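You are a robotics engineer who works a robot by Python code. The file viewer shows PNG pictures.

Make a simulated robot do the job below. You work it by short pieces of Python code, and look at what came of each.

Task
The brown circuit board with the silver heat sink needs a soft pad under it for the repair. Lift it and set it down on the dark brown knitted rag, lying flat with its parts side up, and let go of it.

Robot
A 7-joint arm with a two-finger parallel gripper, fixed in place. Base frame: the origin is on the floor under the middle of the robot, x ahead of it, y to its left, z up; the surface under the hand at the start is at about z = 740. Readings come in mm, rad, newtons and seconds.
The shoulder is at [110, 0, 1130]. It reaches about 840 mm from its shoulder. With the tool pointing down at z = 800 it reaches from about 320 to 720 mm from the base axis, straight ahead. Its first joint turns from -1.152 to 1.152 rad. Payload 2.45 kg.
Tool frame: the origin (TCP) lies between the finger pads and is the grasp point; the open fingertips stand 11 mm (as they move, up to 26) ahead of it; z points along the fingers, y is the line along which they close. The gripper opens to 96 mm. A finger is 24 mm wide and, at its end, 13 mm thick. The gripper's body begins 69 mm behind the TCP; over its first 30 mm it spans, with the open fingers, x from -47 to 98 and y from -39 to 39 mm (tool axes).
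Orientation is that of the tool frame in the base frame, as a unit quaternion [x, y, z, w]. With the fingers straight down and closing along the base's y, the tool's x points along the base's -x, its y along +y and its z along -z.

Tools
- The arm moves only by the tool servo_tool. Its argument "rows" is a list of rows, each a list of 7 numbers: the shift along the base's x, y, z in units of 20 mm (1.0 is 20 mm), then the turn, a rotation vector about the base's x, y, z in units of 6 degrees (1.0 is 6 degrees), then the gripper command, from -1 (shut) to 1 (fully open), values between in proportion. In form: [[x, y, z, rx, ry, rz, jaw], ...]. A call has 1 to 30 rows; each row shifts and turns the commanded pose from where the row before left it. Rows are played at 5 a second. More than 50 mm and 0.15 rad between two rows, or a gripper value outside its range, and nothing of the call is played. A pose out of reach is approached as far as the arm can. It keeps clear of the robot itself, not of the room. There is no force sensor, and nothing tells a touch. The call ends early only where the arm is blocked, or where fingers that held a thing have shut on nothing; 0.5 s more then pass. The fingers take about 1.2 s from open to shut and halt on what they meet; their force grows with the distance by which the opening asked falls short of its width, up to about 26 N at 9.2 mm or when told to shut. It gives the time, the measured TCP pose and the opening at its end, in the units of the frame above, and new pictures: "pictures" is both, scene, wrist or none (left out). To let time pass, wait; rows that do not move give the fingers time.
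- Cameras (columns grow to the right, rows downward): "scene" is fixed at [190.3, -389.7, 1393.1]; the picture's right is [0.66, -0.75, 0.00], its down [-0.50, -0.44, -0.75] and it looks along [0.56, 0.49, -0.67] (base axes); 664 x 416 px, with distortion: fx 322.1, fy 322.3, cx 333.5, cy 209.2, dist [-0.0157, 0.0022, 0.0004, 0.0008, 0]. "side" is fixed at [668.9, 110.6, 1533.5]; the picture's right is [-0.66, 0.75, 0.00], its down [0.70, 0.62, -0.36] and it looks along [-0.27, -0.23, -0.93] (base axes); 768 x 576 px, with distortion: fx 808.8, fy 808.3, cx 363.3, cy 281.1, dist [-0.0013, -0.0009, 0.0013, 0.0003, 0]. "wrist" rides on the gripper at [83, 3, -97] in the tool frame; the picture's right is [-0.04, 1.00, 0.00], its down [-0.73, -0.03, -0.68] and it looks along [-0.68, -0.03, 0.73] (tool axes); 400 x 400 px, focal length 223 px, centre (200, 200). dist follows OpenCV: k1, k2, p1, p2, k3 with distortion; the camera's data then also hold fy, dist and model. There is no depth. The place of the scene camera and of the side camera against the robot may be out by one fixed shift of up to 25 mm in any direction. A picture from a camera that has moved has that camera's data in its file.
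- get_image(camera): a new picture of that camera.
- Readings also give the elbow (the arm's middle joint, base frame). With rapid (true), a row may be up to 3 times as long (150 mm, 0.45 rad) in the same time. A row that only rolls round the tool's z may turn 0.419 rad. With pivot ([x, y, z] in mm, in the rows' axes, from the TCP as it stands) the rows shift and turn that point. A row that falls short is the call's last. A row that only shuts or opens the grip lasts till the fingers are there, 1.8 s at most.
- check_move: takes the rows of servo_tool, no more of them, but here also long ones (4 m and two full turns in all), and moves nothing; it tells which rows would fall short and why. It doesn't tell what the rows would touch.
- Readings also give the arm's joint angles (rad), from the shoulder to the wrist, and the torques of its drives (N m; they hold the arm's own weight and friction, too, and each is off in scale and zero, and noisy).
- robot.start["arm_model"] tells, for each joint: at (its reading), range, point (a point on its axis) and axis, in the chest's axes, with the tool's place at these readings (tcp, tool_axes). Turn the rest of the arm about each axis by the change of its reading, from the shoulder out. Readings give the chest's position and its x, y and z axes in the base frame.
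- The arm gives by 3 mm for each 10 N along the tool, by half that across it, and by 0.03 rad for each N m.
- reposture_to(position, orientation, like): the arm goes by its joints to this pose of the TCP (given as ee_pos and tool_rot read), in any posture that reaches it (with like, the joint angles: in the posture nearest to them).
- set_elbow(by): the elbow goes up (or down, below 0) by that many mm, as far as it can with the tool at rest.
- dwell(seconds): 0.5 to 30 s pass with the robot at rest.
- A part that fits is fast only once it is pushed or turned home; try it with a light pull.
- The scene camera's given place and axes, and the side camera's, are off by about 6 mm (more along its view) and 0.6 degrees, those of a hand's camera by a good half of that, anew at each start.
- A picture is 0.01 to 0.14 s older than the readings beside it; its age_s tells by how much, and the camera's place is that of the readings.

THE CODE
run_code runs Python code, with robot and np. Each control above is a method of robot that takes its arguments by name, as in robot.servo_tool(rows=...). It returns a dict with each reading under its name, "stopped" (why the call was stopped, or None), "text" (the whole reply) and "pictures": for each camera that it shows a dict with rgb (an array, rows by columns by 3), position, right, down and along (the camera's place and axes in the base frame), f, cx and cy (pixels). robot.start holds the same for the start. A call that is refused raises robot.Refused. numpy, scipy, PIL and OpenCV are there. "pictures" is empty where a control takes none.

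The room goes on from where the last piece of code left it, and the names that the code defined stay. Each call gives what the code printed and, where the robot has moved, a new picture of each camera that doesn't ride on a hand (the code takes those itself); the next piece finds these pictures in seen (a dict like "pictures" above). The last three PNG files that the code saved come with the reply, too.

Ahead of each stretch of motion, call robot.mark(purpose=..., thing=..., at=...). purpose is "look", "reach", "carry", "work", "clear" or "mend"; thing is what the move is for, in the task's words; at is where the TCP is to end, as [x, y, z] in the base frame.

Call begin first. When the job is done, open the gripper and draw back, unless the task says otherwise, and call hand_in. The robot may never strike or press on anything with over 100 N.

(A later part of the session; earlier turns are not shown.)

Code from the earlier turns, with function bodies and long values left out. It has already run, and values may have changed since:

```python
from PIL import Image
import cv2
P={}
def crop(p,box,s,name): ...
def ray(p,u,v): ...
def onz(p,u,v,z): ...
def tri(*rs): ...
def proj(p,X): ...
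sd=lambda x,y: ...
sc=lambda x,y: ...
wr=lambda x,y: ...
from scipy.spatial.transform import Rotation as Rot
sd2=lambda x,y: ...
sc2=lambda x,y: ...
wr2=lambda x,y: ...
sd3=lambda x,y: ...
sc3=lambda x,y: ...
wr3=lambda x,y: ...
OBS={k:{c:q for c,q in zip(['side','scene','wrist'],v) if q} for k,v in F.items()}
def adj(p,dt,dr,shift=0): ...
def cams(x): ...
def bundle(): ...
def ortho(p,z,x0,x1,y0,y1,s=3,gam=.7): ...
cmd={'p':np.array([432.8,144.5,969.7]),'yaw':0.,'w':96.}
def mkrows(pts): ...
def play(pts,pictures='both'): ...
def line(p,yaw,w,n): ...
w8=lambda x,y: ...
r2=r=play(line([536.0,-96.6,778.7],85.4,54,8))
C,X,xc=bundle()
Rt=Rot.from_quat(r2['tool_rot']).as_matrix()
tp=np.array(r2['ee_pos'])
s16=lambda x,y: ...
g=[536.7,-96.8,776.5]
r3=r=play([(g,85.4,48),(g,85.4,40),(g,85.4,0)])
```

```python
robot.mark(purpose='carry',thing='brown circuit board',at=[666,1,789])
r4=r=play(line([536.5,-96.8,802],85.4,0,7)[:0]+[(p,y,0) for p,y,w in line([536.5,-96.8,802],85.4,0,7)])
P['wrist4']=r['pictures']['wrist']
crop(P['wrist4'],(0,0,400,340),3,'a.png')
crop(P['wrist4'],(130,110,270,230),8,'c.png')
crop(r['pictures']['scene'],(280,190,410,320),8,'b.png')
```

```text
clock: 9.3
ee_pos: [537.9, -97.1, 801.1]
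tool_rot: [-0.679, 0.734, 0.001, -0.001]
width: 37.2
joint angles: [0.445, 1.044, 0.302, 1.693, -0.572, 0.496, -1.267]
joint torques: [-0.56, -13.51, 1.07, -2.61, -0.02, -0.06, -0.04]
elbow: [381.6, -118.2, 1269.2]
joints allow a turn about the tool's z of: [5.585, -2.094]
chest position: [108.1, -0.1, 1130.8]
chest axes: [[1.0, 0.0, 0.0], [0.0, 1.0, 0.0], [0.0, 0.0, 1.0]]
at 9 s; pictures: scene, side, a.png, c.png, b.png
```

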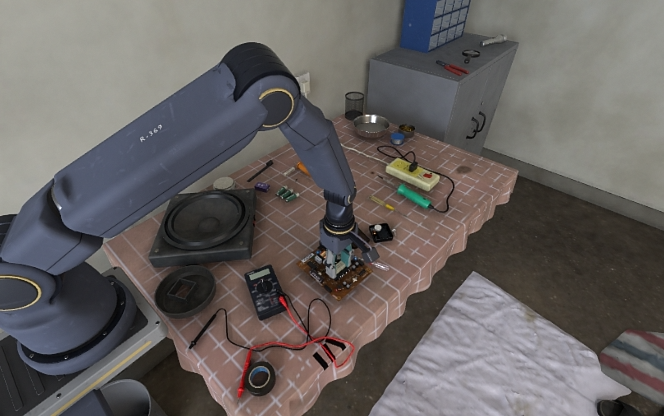

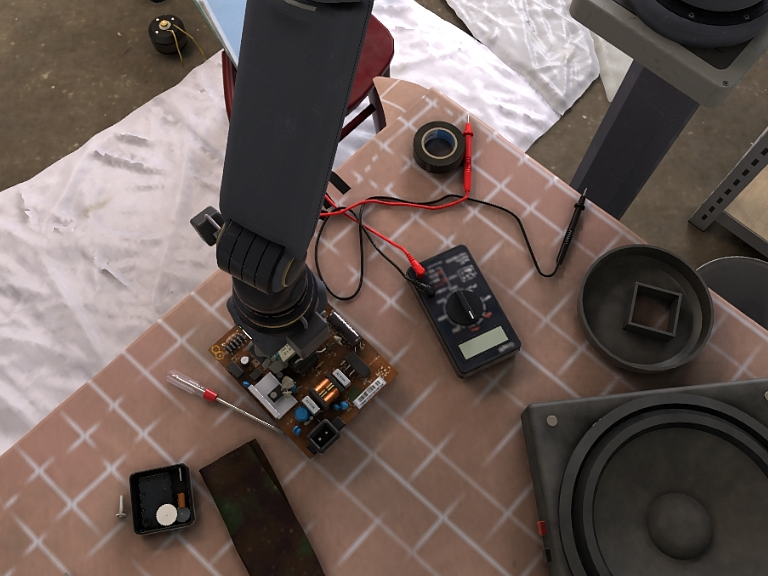

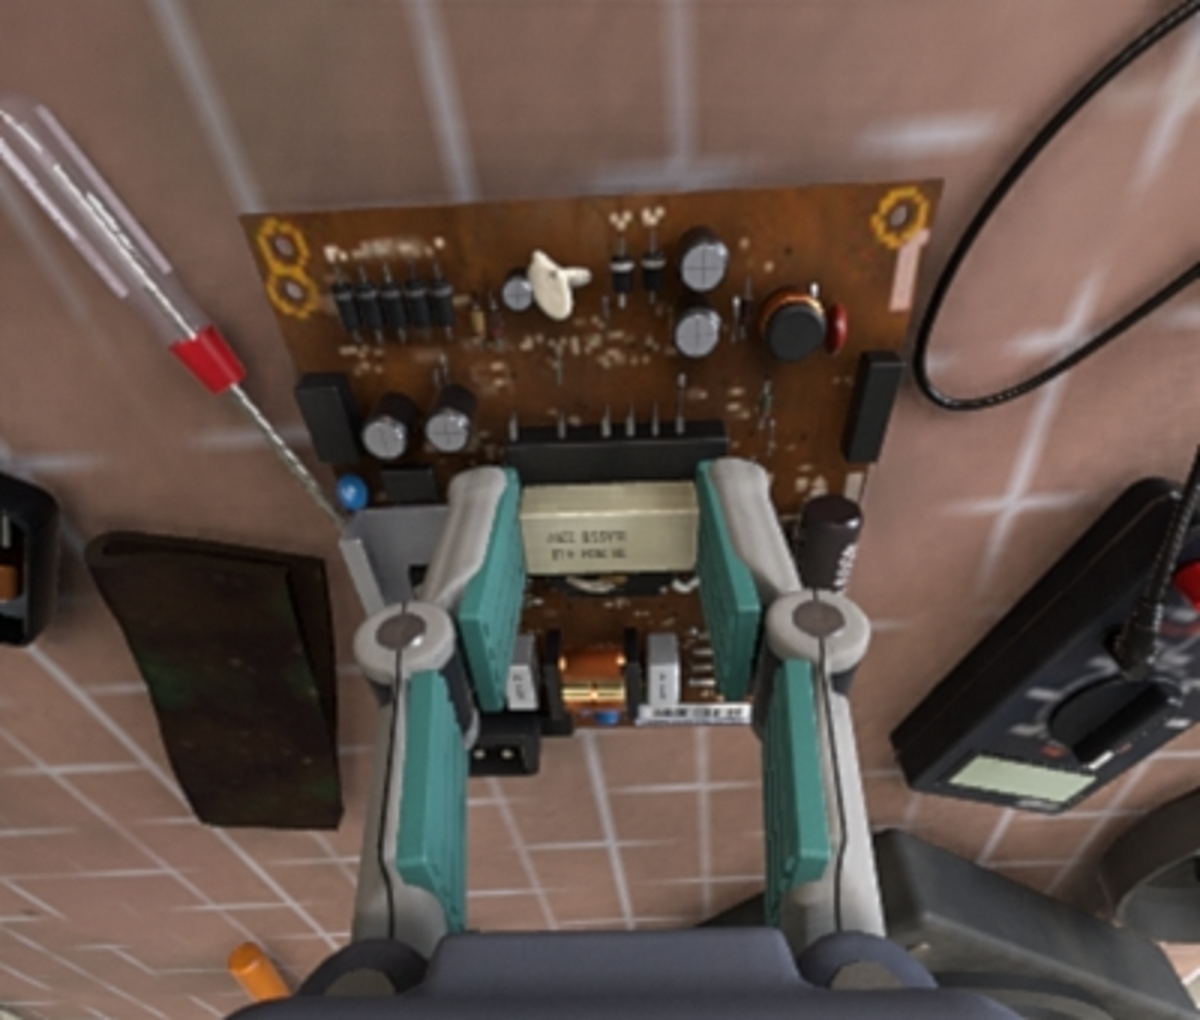

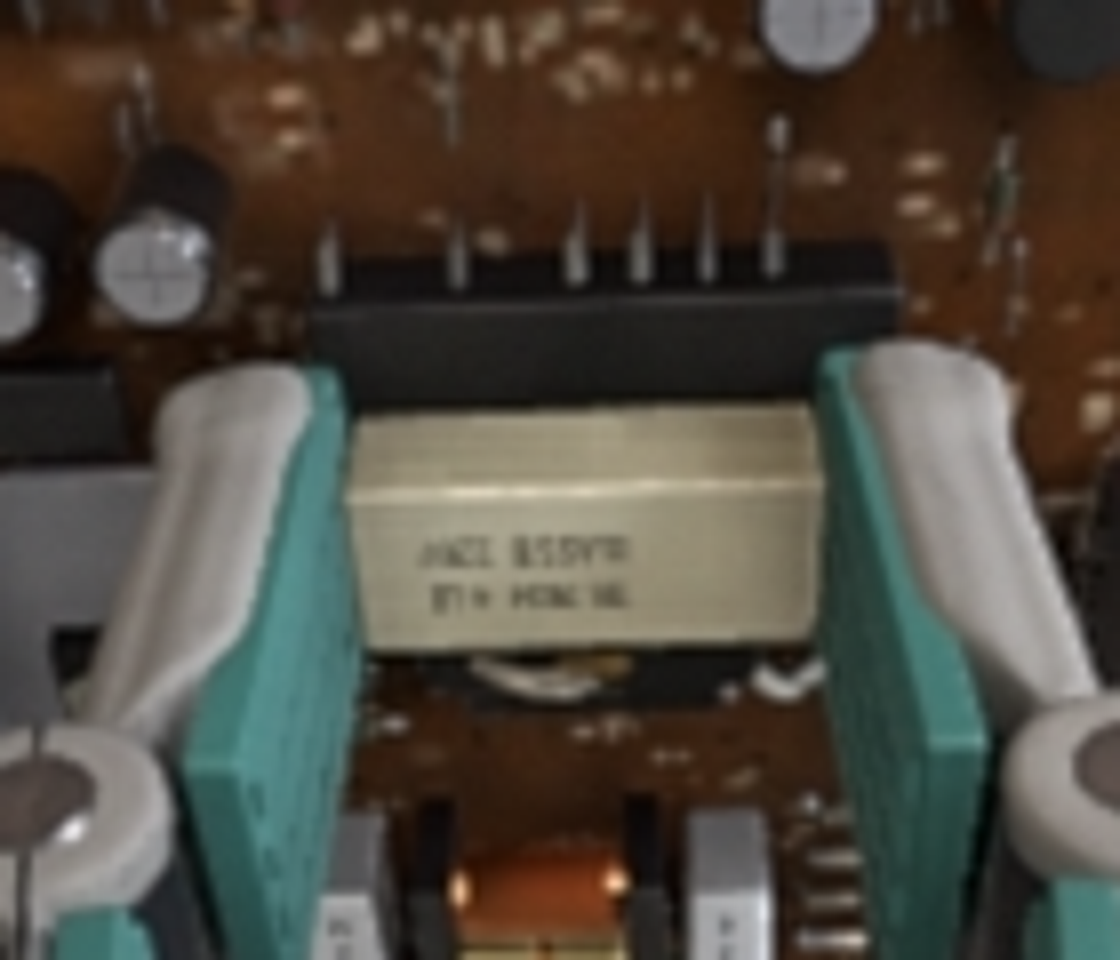

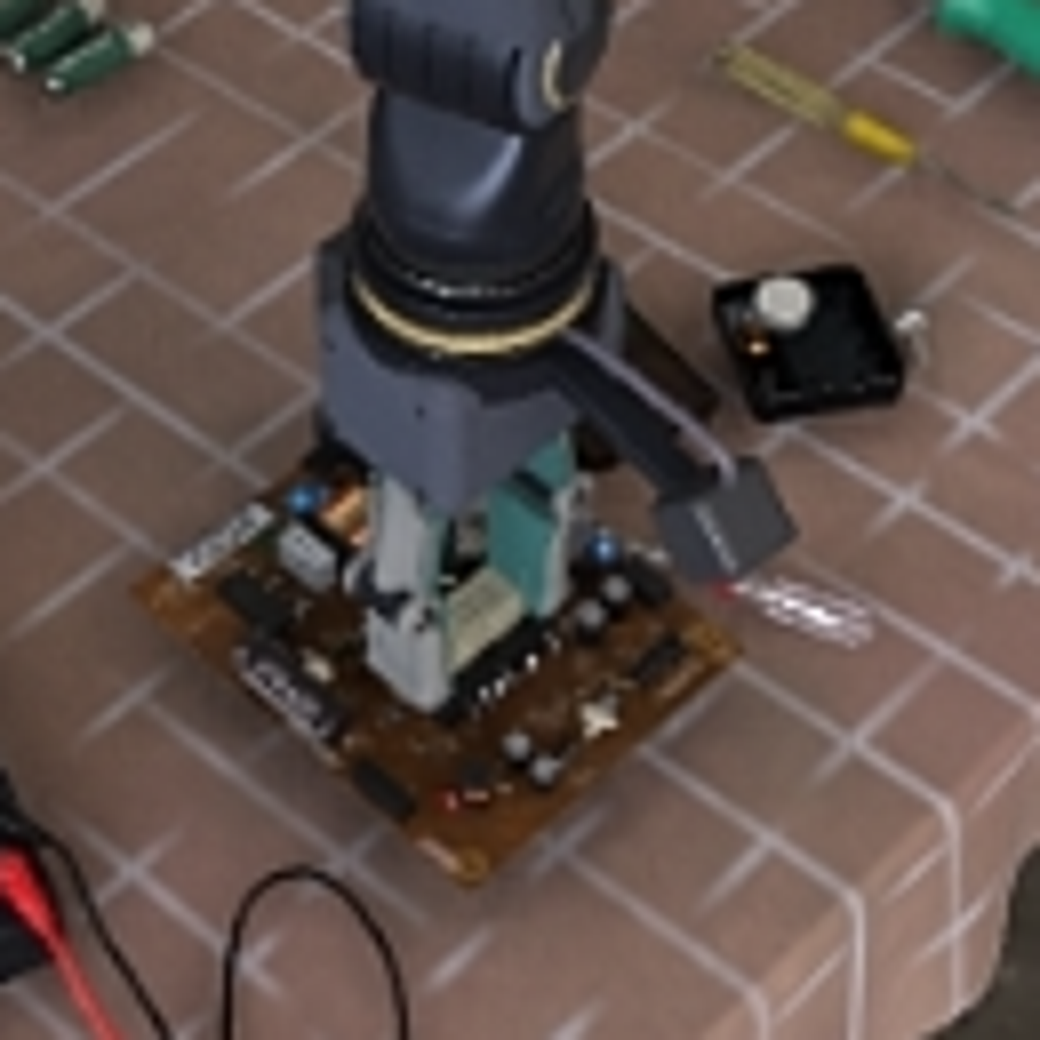

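```python
for k,q in {'rag1':wr2(326,558),'rag3':wr2(341,828),'rag4':wr2(203,823)}.items(): OBS[k]['wrist4']=q
for k in ['rag1','rag2','rag3','rag4']: print(k,tri(*[ray(adj(P[c],xc[15:18],xc[18:21]) if c.startswith('wrist') else C[c],*q) for c,q in OBS[k].items()]))
print('box',tri(ray(C['side'],*sd(140,855)),ray(C['scene'],*sc(757,392))),tri(ray(C['side'],*sd(176,1092)),ray(C['scene'],*sc(713,290))))
Bt=np.array([[56,59],[56,-60],[-93,-61],[-93,58]],float)
def foot(p,yaw):
    R=(Rot.from_euler('z',yaw,degrees=True)*Rot.from_quat([0,1,0,0])).as_matrix()[:2,:2]
    return Bt@R.T+p
tgt=np.array([671.,5]);yw=35
fp=foot(tgt,yw);print(fp,fp.mean(0))
for c,n in [('side','a.png'),('scene','b.png')]:
    im=ortho(C[c],744,540,850,-180,150)
    px=lambda q:(int((150-q[1])*3),int((850-q[0])*3))
    cv2.polylines(im,[np.array([px(q) for q in fp])],True,(0,255,0),1)
    cv2.circle(im,px(tgt),5,(255,0,0),-1);cv2.circle(im,px(fp.mean(0)),5,(0,255,0),-1)
    Image.fromarray(im).save(n)
```

```text
rag1 (array([625.6, -65.6, 739.5]), [0.7, 0.9, 0.3])
rag2 (array([683.4, -83.8, 745.5]), [0.1, 1.3, 1.3])
rag3 (array([674.6,  74.1, 744.7]), [0.8, 2.5, 1.9])
rag4 (array([730.5,  60.3, 747.5]), [0.5, 0.2, 0.3])
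box (array([687.6, -95.9, 755.1]), [0.2, 0.2]) (array([721.2, -52.3, 749.4]), [0.8, 0.8])
[[591.3  21.2]
 [659.5 -76.3]
 [782.2   8.4]
 [713.9 105.9]] [686.7  14.8]
at 9 s; pictures: a.png, b.png
```

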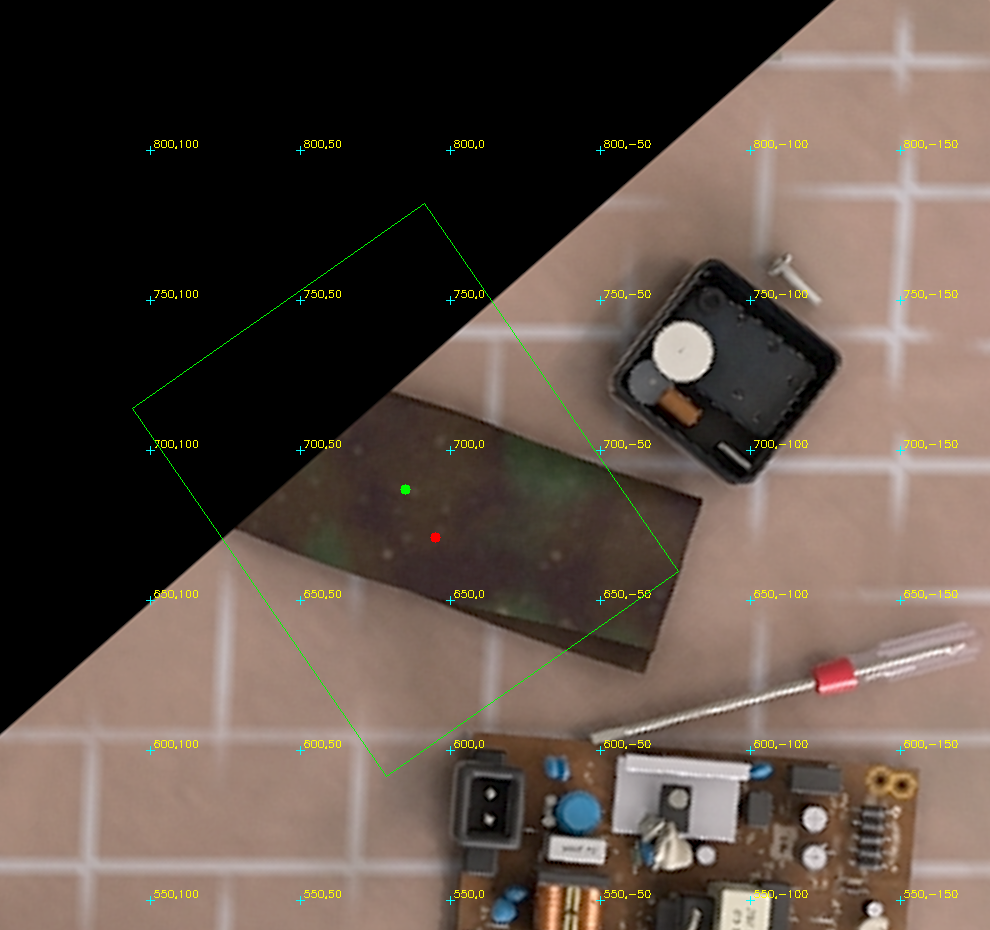

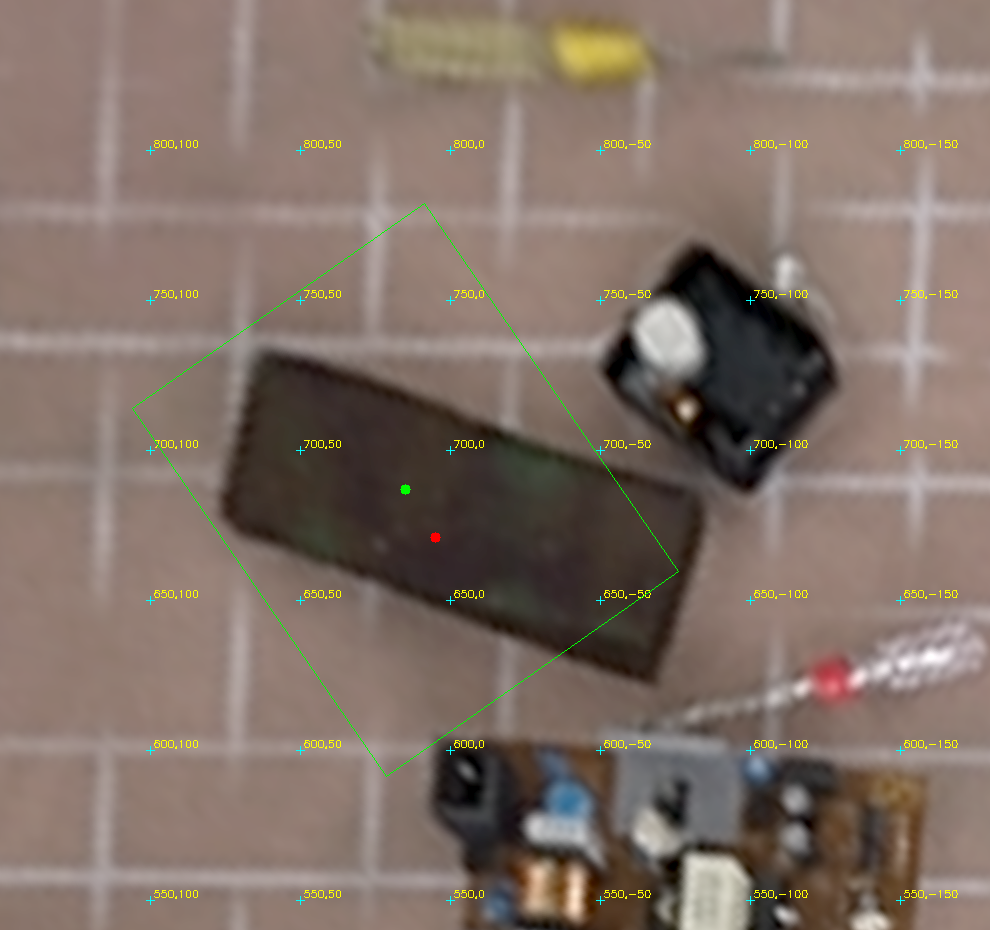

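```python
robot.mark(purpose='carry',thing='brown circuit board',at=[669,1,789])
p0=cmd['p'].copy();p1=np.array([669,1,797.]);n=18;pts=[]
for i in range(1,n+1):
    t=i/n;a=(1-np.cos(np.pi*min(1,t/0.88)))/2
    p=p0+(p1-p0)*a;p[2]=p0[2]+(p1[2]-p0[2])*t+24*np.sin(np.pi*t)
    pts.append((p,85.4+(35-85.4)*a,0))
r5=r=play(pts)
P['wrist5']=r['pictures']['wrist']
crop(P['wrist5'],(0,0,400,340),3,'a.png')
crop(r['pictures']['scene'],(290,170,420,300),8,'b.png')
crop(robot.get_image(camera='side')['pictures']['side'],(110,380,400,576),4,'c.png')
```

```text
clock: 13.2
ee_pos: [669.7, 0.4, 796.8]
tool_rot: [-0.303, 0.953, -0.002, 0.001]
width: 37.2
joint angles: [0.08, 1.304, 0.175, 1.0, -0.23, 0.853, -0.496]
joint torques: [-0.32, -16.47, 0.45, -4.57, -0.04, -0.11, -0.06]
elbow: [426.4, -19.6, 1188.1]
joints allow a turn about the tool's z of: [4.014, -2.793]
chest position: [108.1, -0.1, 1130.8]
chest axes: [[1.0, 0.0, 0.0], [0.0, 1.0, 0.0], [0.0, 0.0, 1.0]]
at 13 s; pictures: scene, side, a.png, b.png, c.png
```

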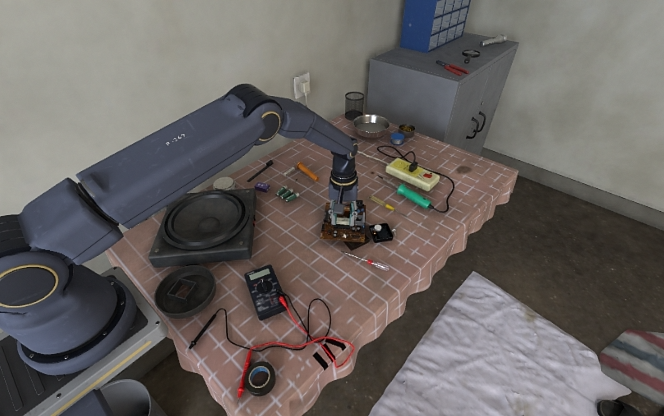

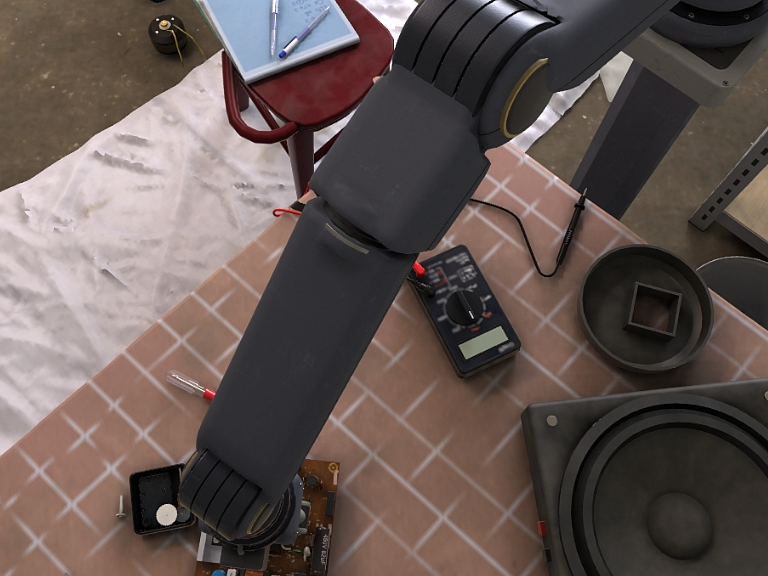

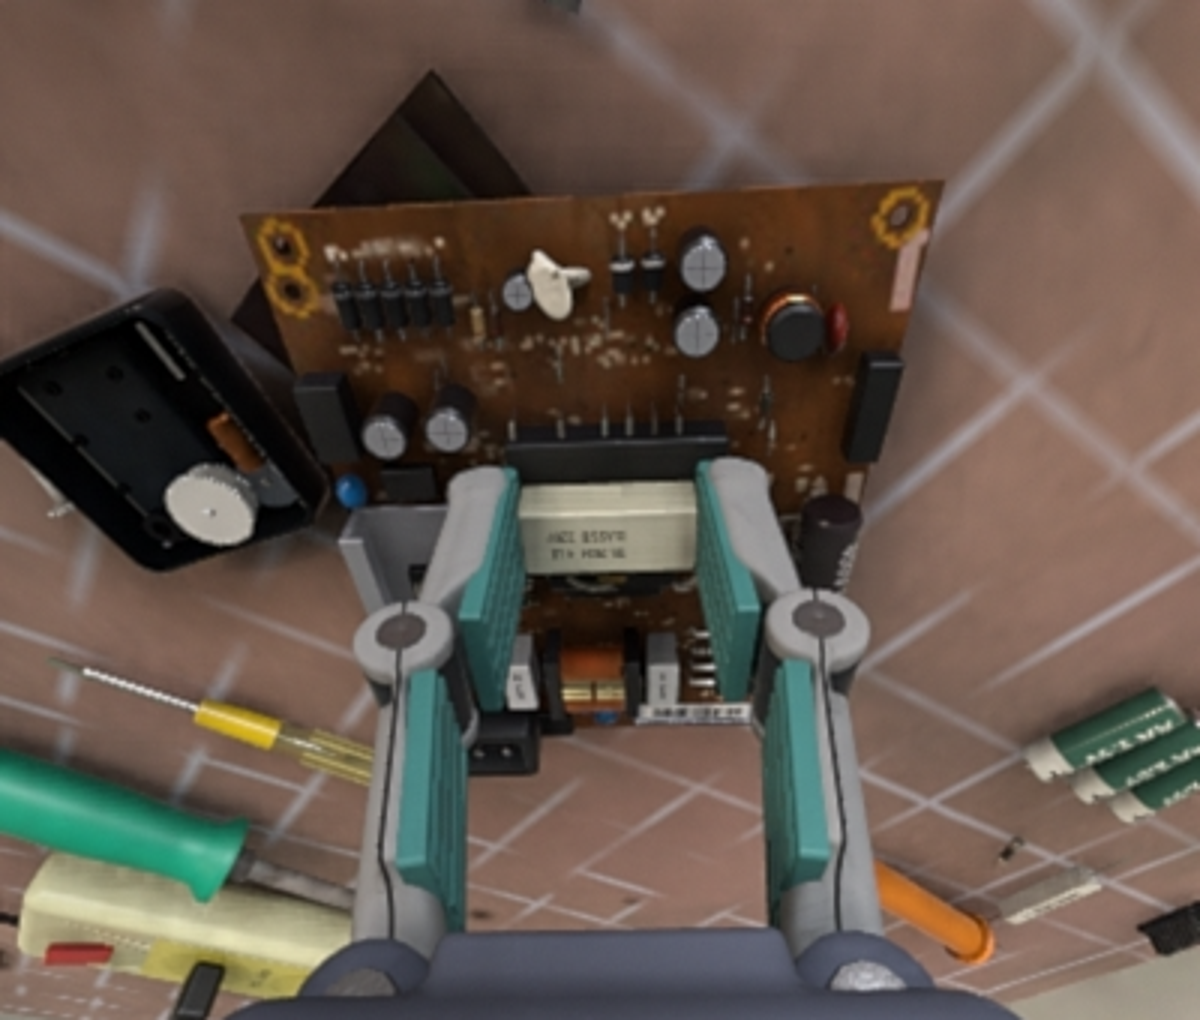

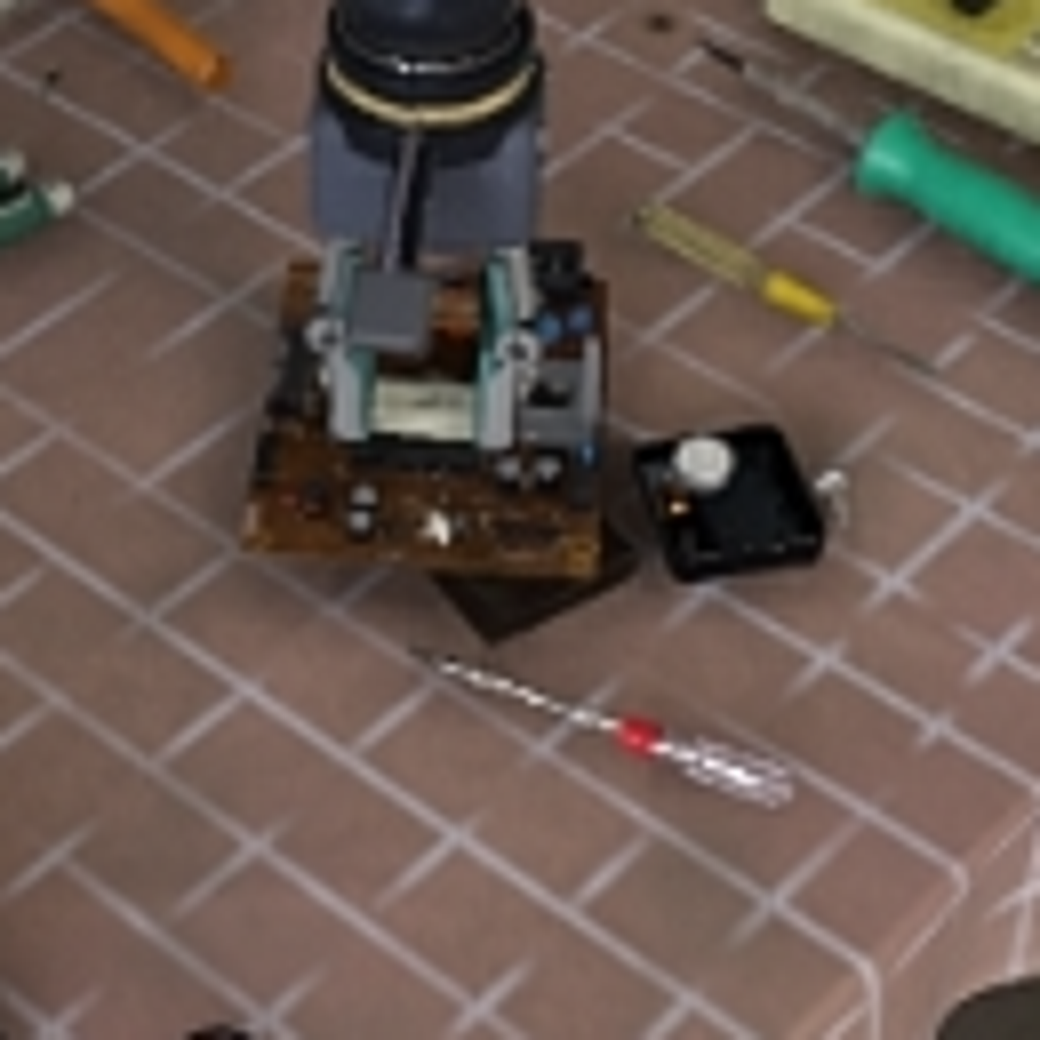

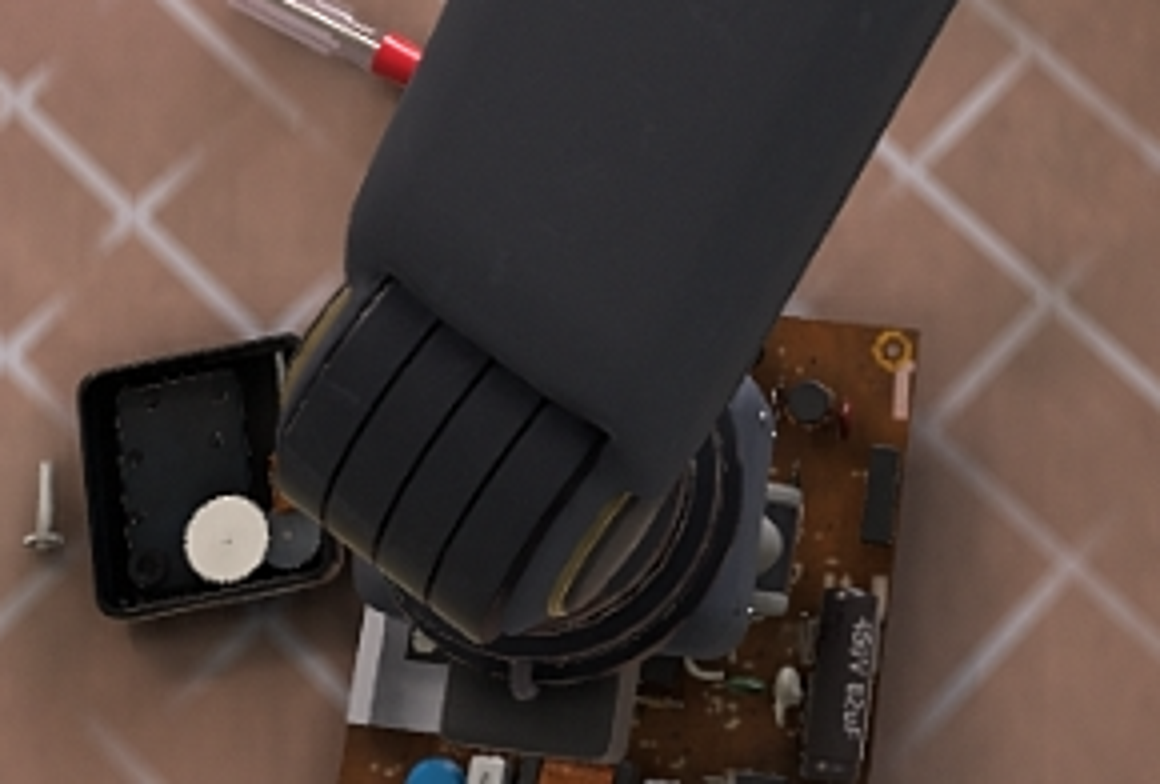

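```python
robot.mark(purpose='carry',thing='brown circuit board',at=[669,1,787])
r6=r=play(line([669,1,787],35,0,5))
crop(r['pictures']['wrist'],(0,0,400,340),3,'a.png')
crop(r['pictures']['scene'],(290,170,420,300),8,'b.png')
```

```text
clock: 14.3
ee_pos: [669.1, 1.4, 788.5]
tool_rot: [-0.302, 0.953, -0.003, 0.001]
width: 37.2
joint angles: [0.077, 1.323, 0.173, 0.991, -0.232, 0.841, -0.494]
joint torques: [-1.0, -13.79, 0.16, -3.8, -0.07, -0.27, 0.0]
elbow: [429.5, -18.7, 1181.9]
joints allow a turn about the tool's z of: [4.014, -2.793]
chest position: [108.0, -0.1, 1130.8]
chest axes: [[1.0, 0.0, 0.0001], [0.0, 1.0, 0.0], [-0.0001, 0.0, 1.0]]
at 14 s; pictures: scene, side, a.png, b.png
```

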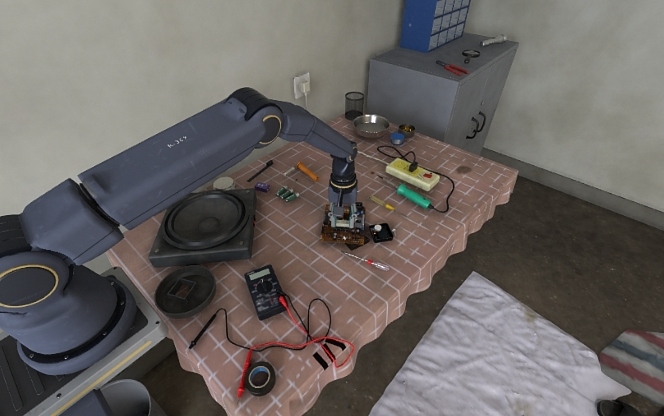

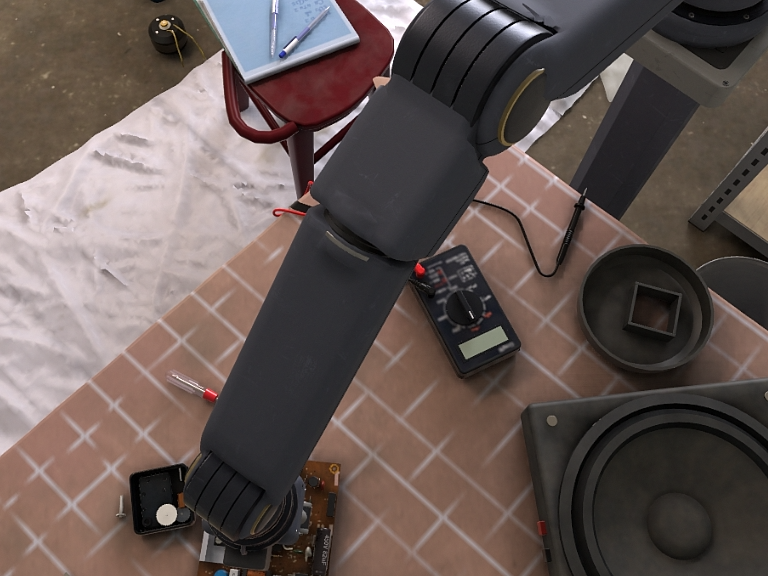

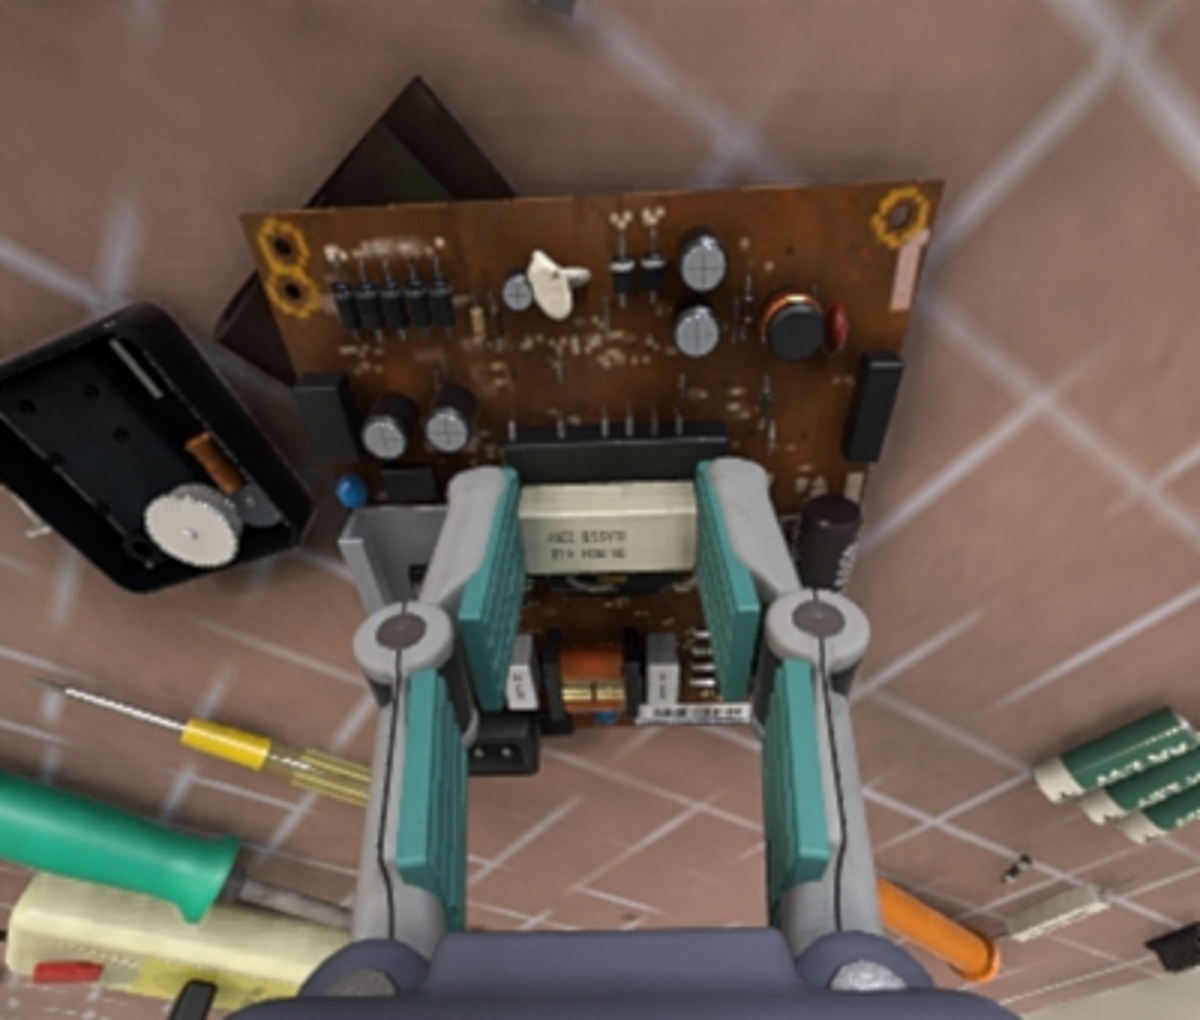

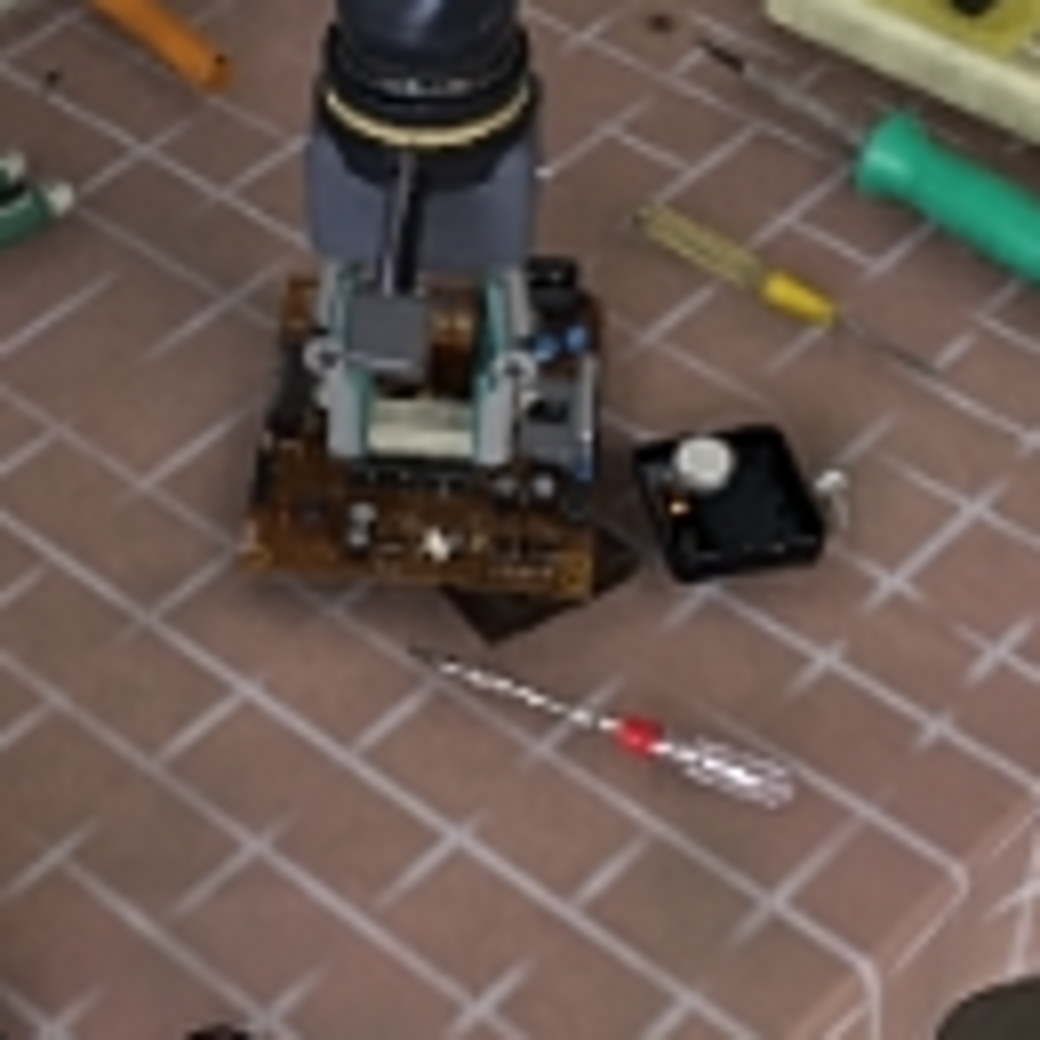

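```python
robot.mark(purpose='clear',thing='brown circuit board',at=[590,1,920])
pts=[([669,1,787],35,52)]
n=11
for i in range(1,n+1):
    a=(1-np.cos(np.pi*i/n))/2
    pts.append(([669-79*a*a,1,787+133*a],35,min(96,52+44*a*2)))
r7=r=play(pts)
P['wrist7']=r['pictures']['wrist']
crop(r['pictures']['wrist'],(0,0,400,340),3,'a.png')
crop(r['pictures']['scene'],(290,170,420,300),8,'b.png')
crop(robot.get_image(camera='side')['pictures']['side'],(110,380,400,576),4,'c.png')
```

```text
clock: 17.7
ee_pos: [589.7, 2.2, 919.7]
tool_rot: [-0.3, 0.954, 0.0, 0.003]
width: 95.8
joint angles: [0.129, 0.82, 0.195, 1.567, -0.204, 0.768, -0.459]
joint torques: [-0.11, -12.17, 0.92, -4.17, 0.02, 0.07, -0.12]
elbow: [363.2, -28.5, 1326.9]
joints allow a turn about the tool's z of: [4.363, -3.142]
chest position: [108.1, -0.1, 1130.8]
chest axes: [[1.0, 0.0, 0.0], [0.0, 1.0, 0.0], [0.0, 0.0, 1.0]]
at 18 s; pictures: scene, side, a.png, b.png, c.png
```

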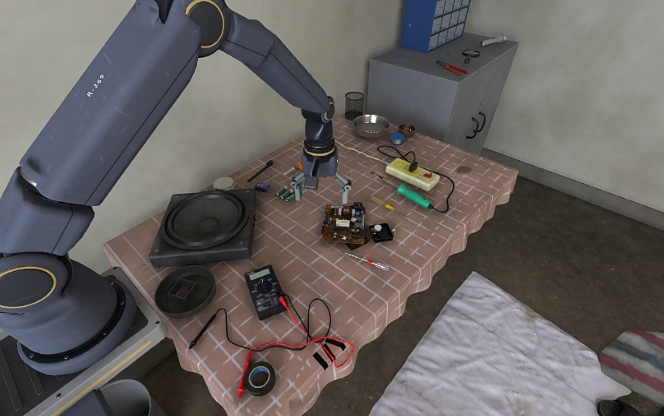

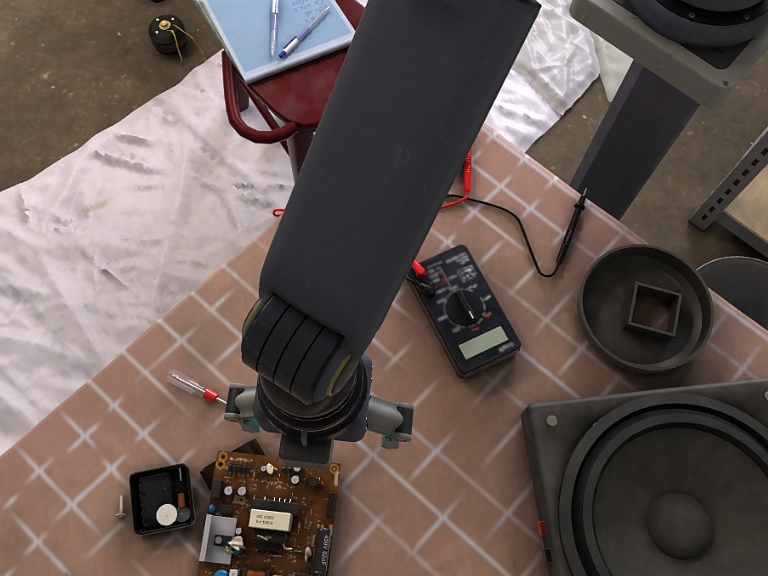

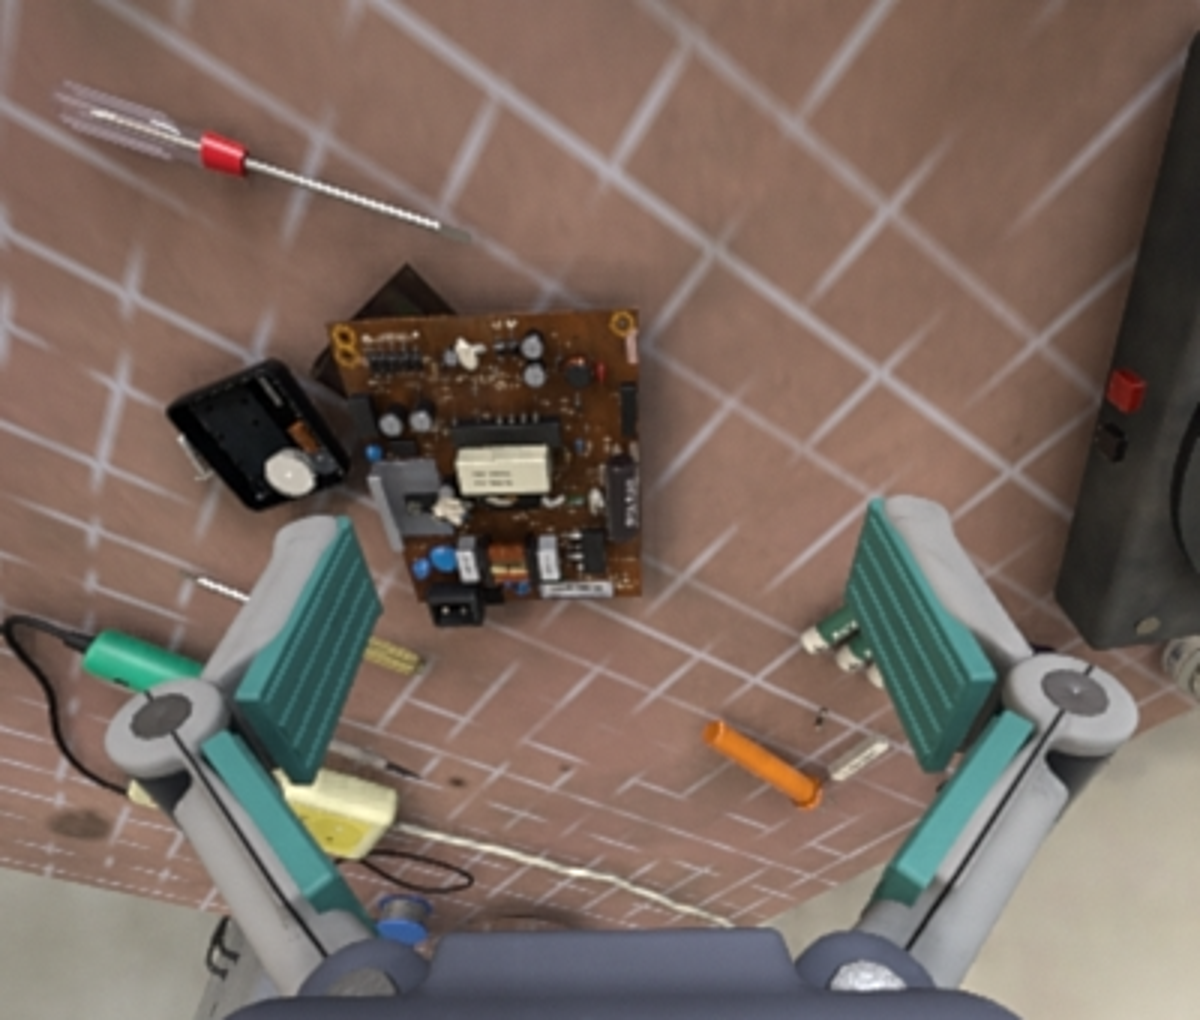

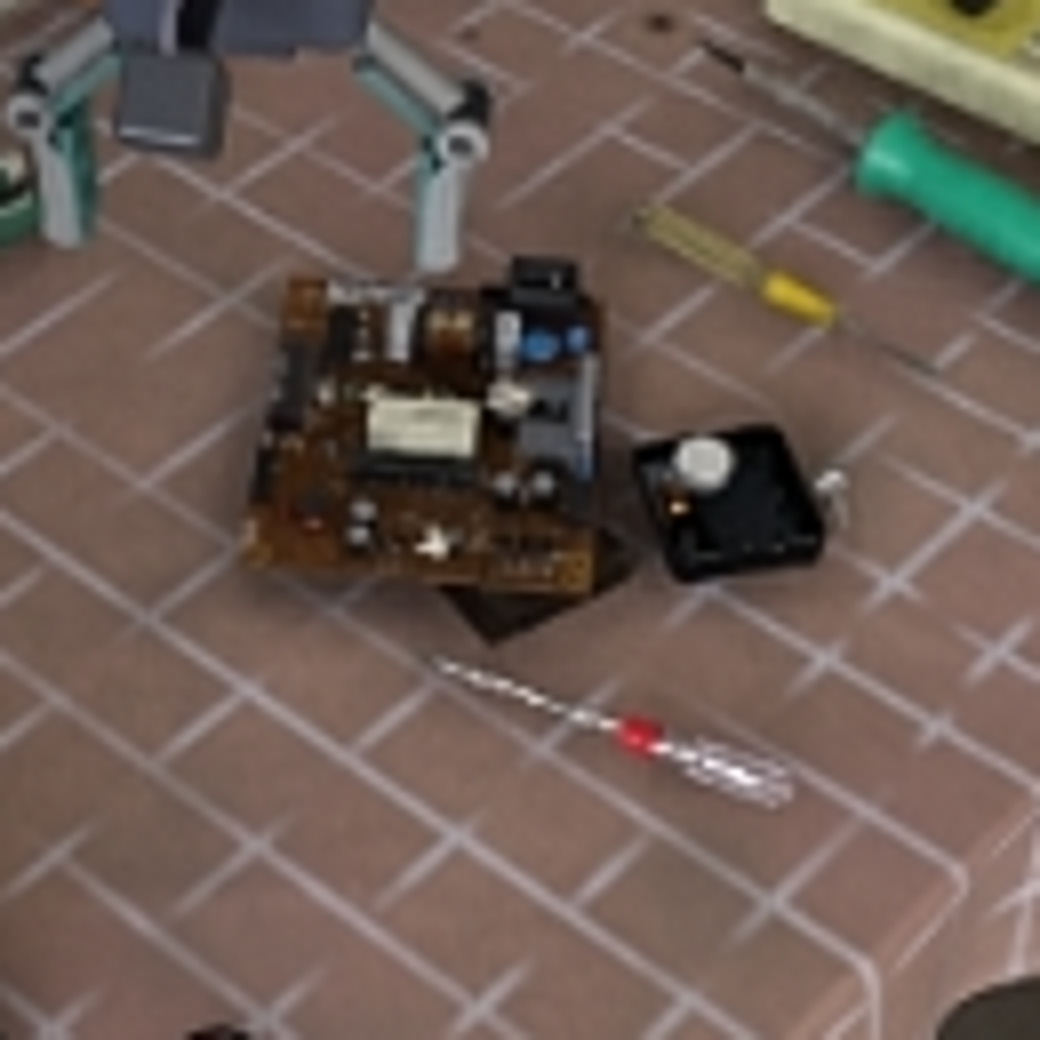

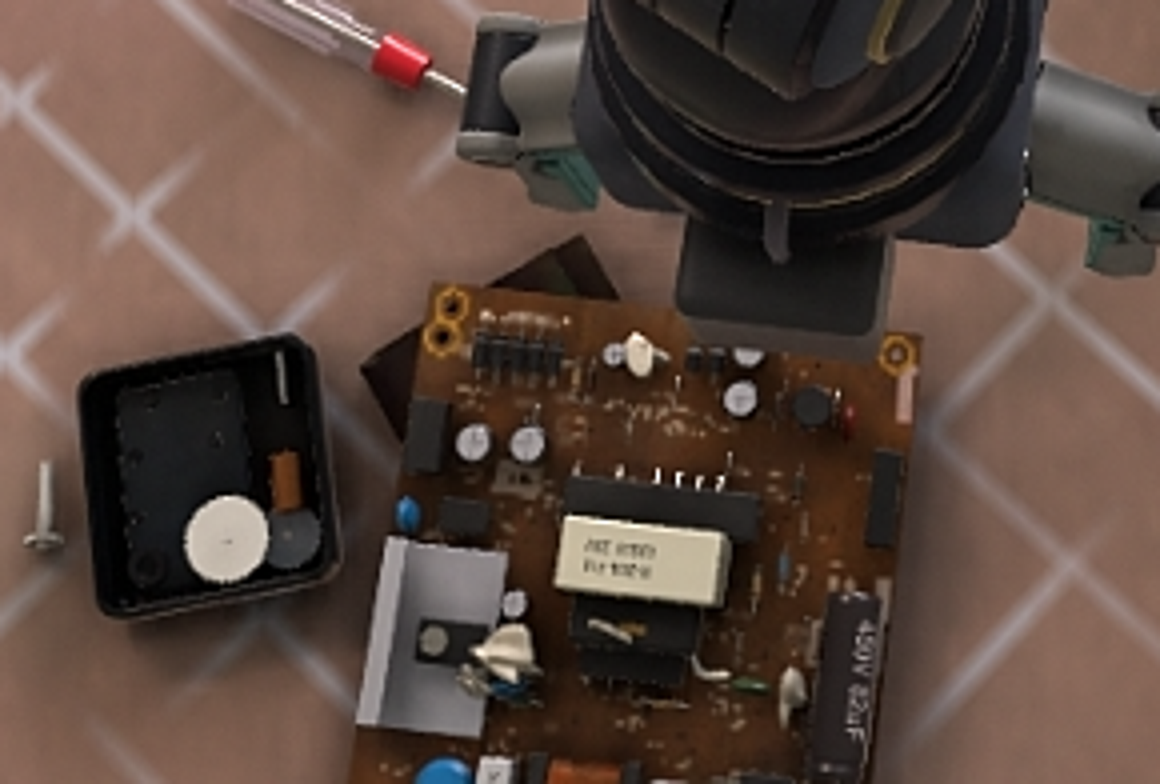

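Request:
hand_in()

```text
Handed in.
```

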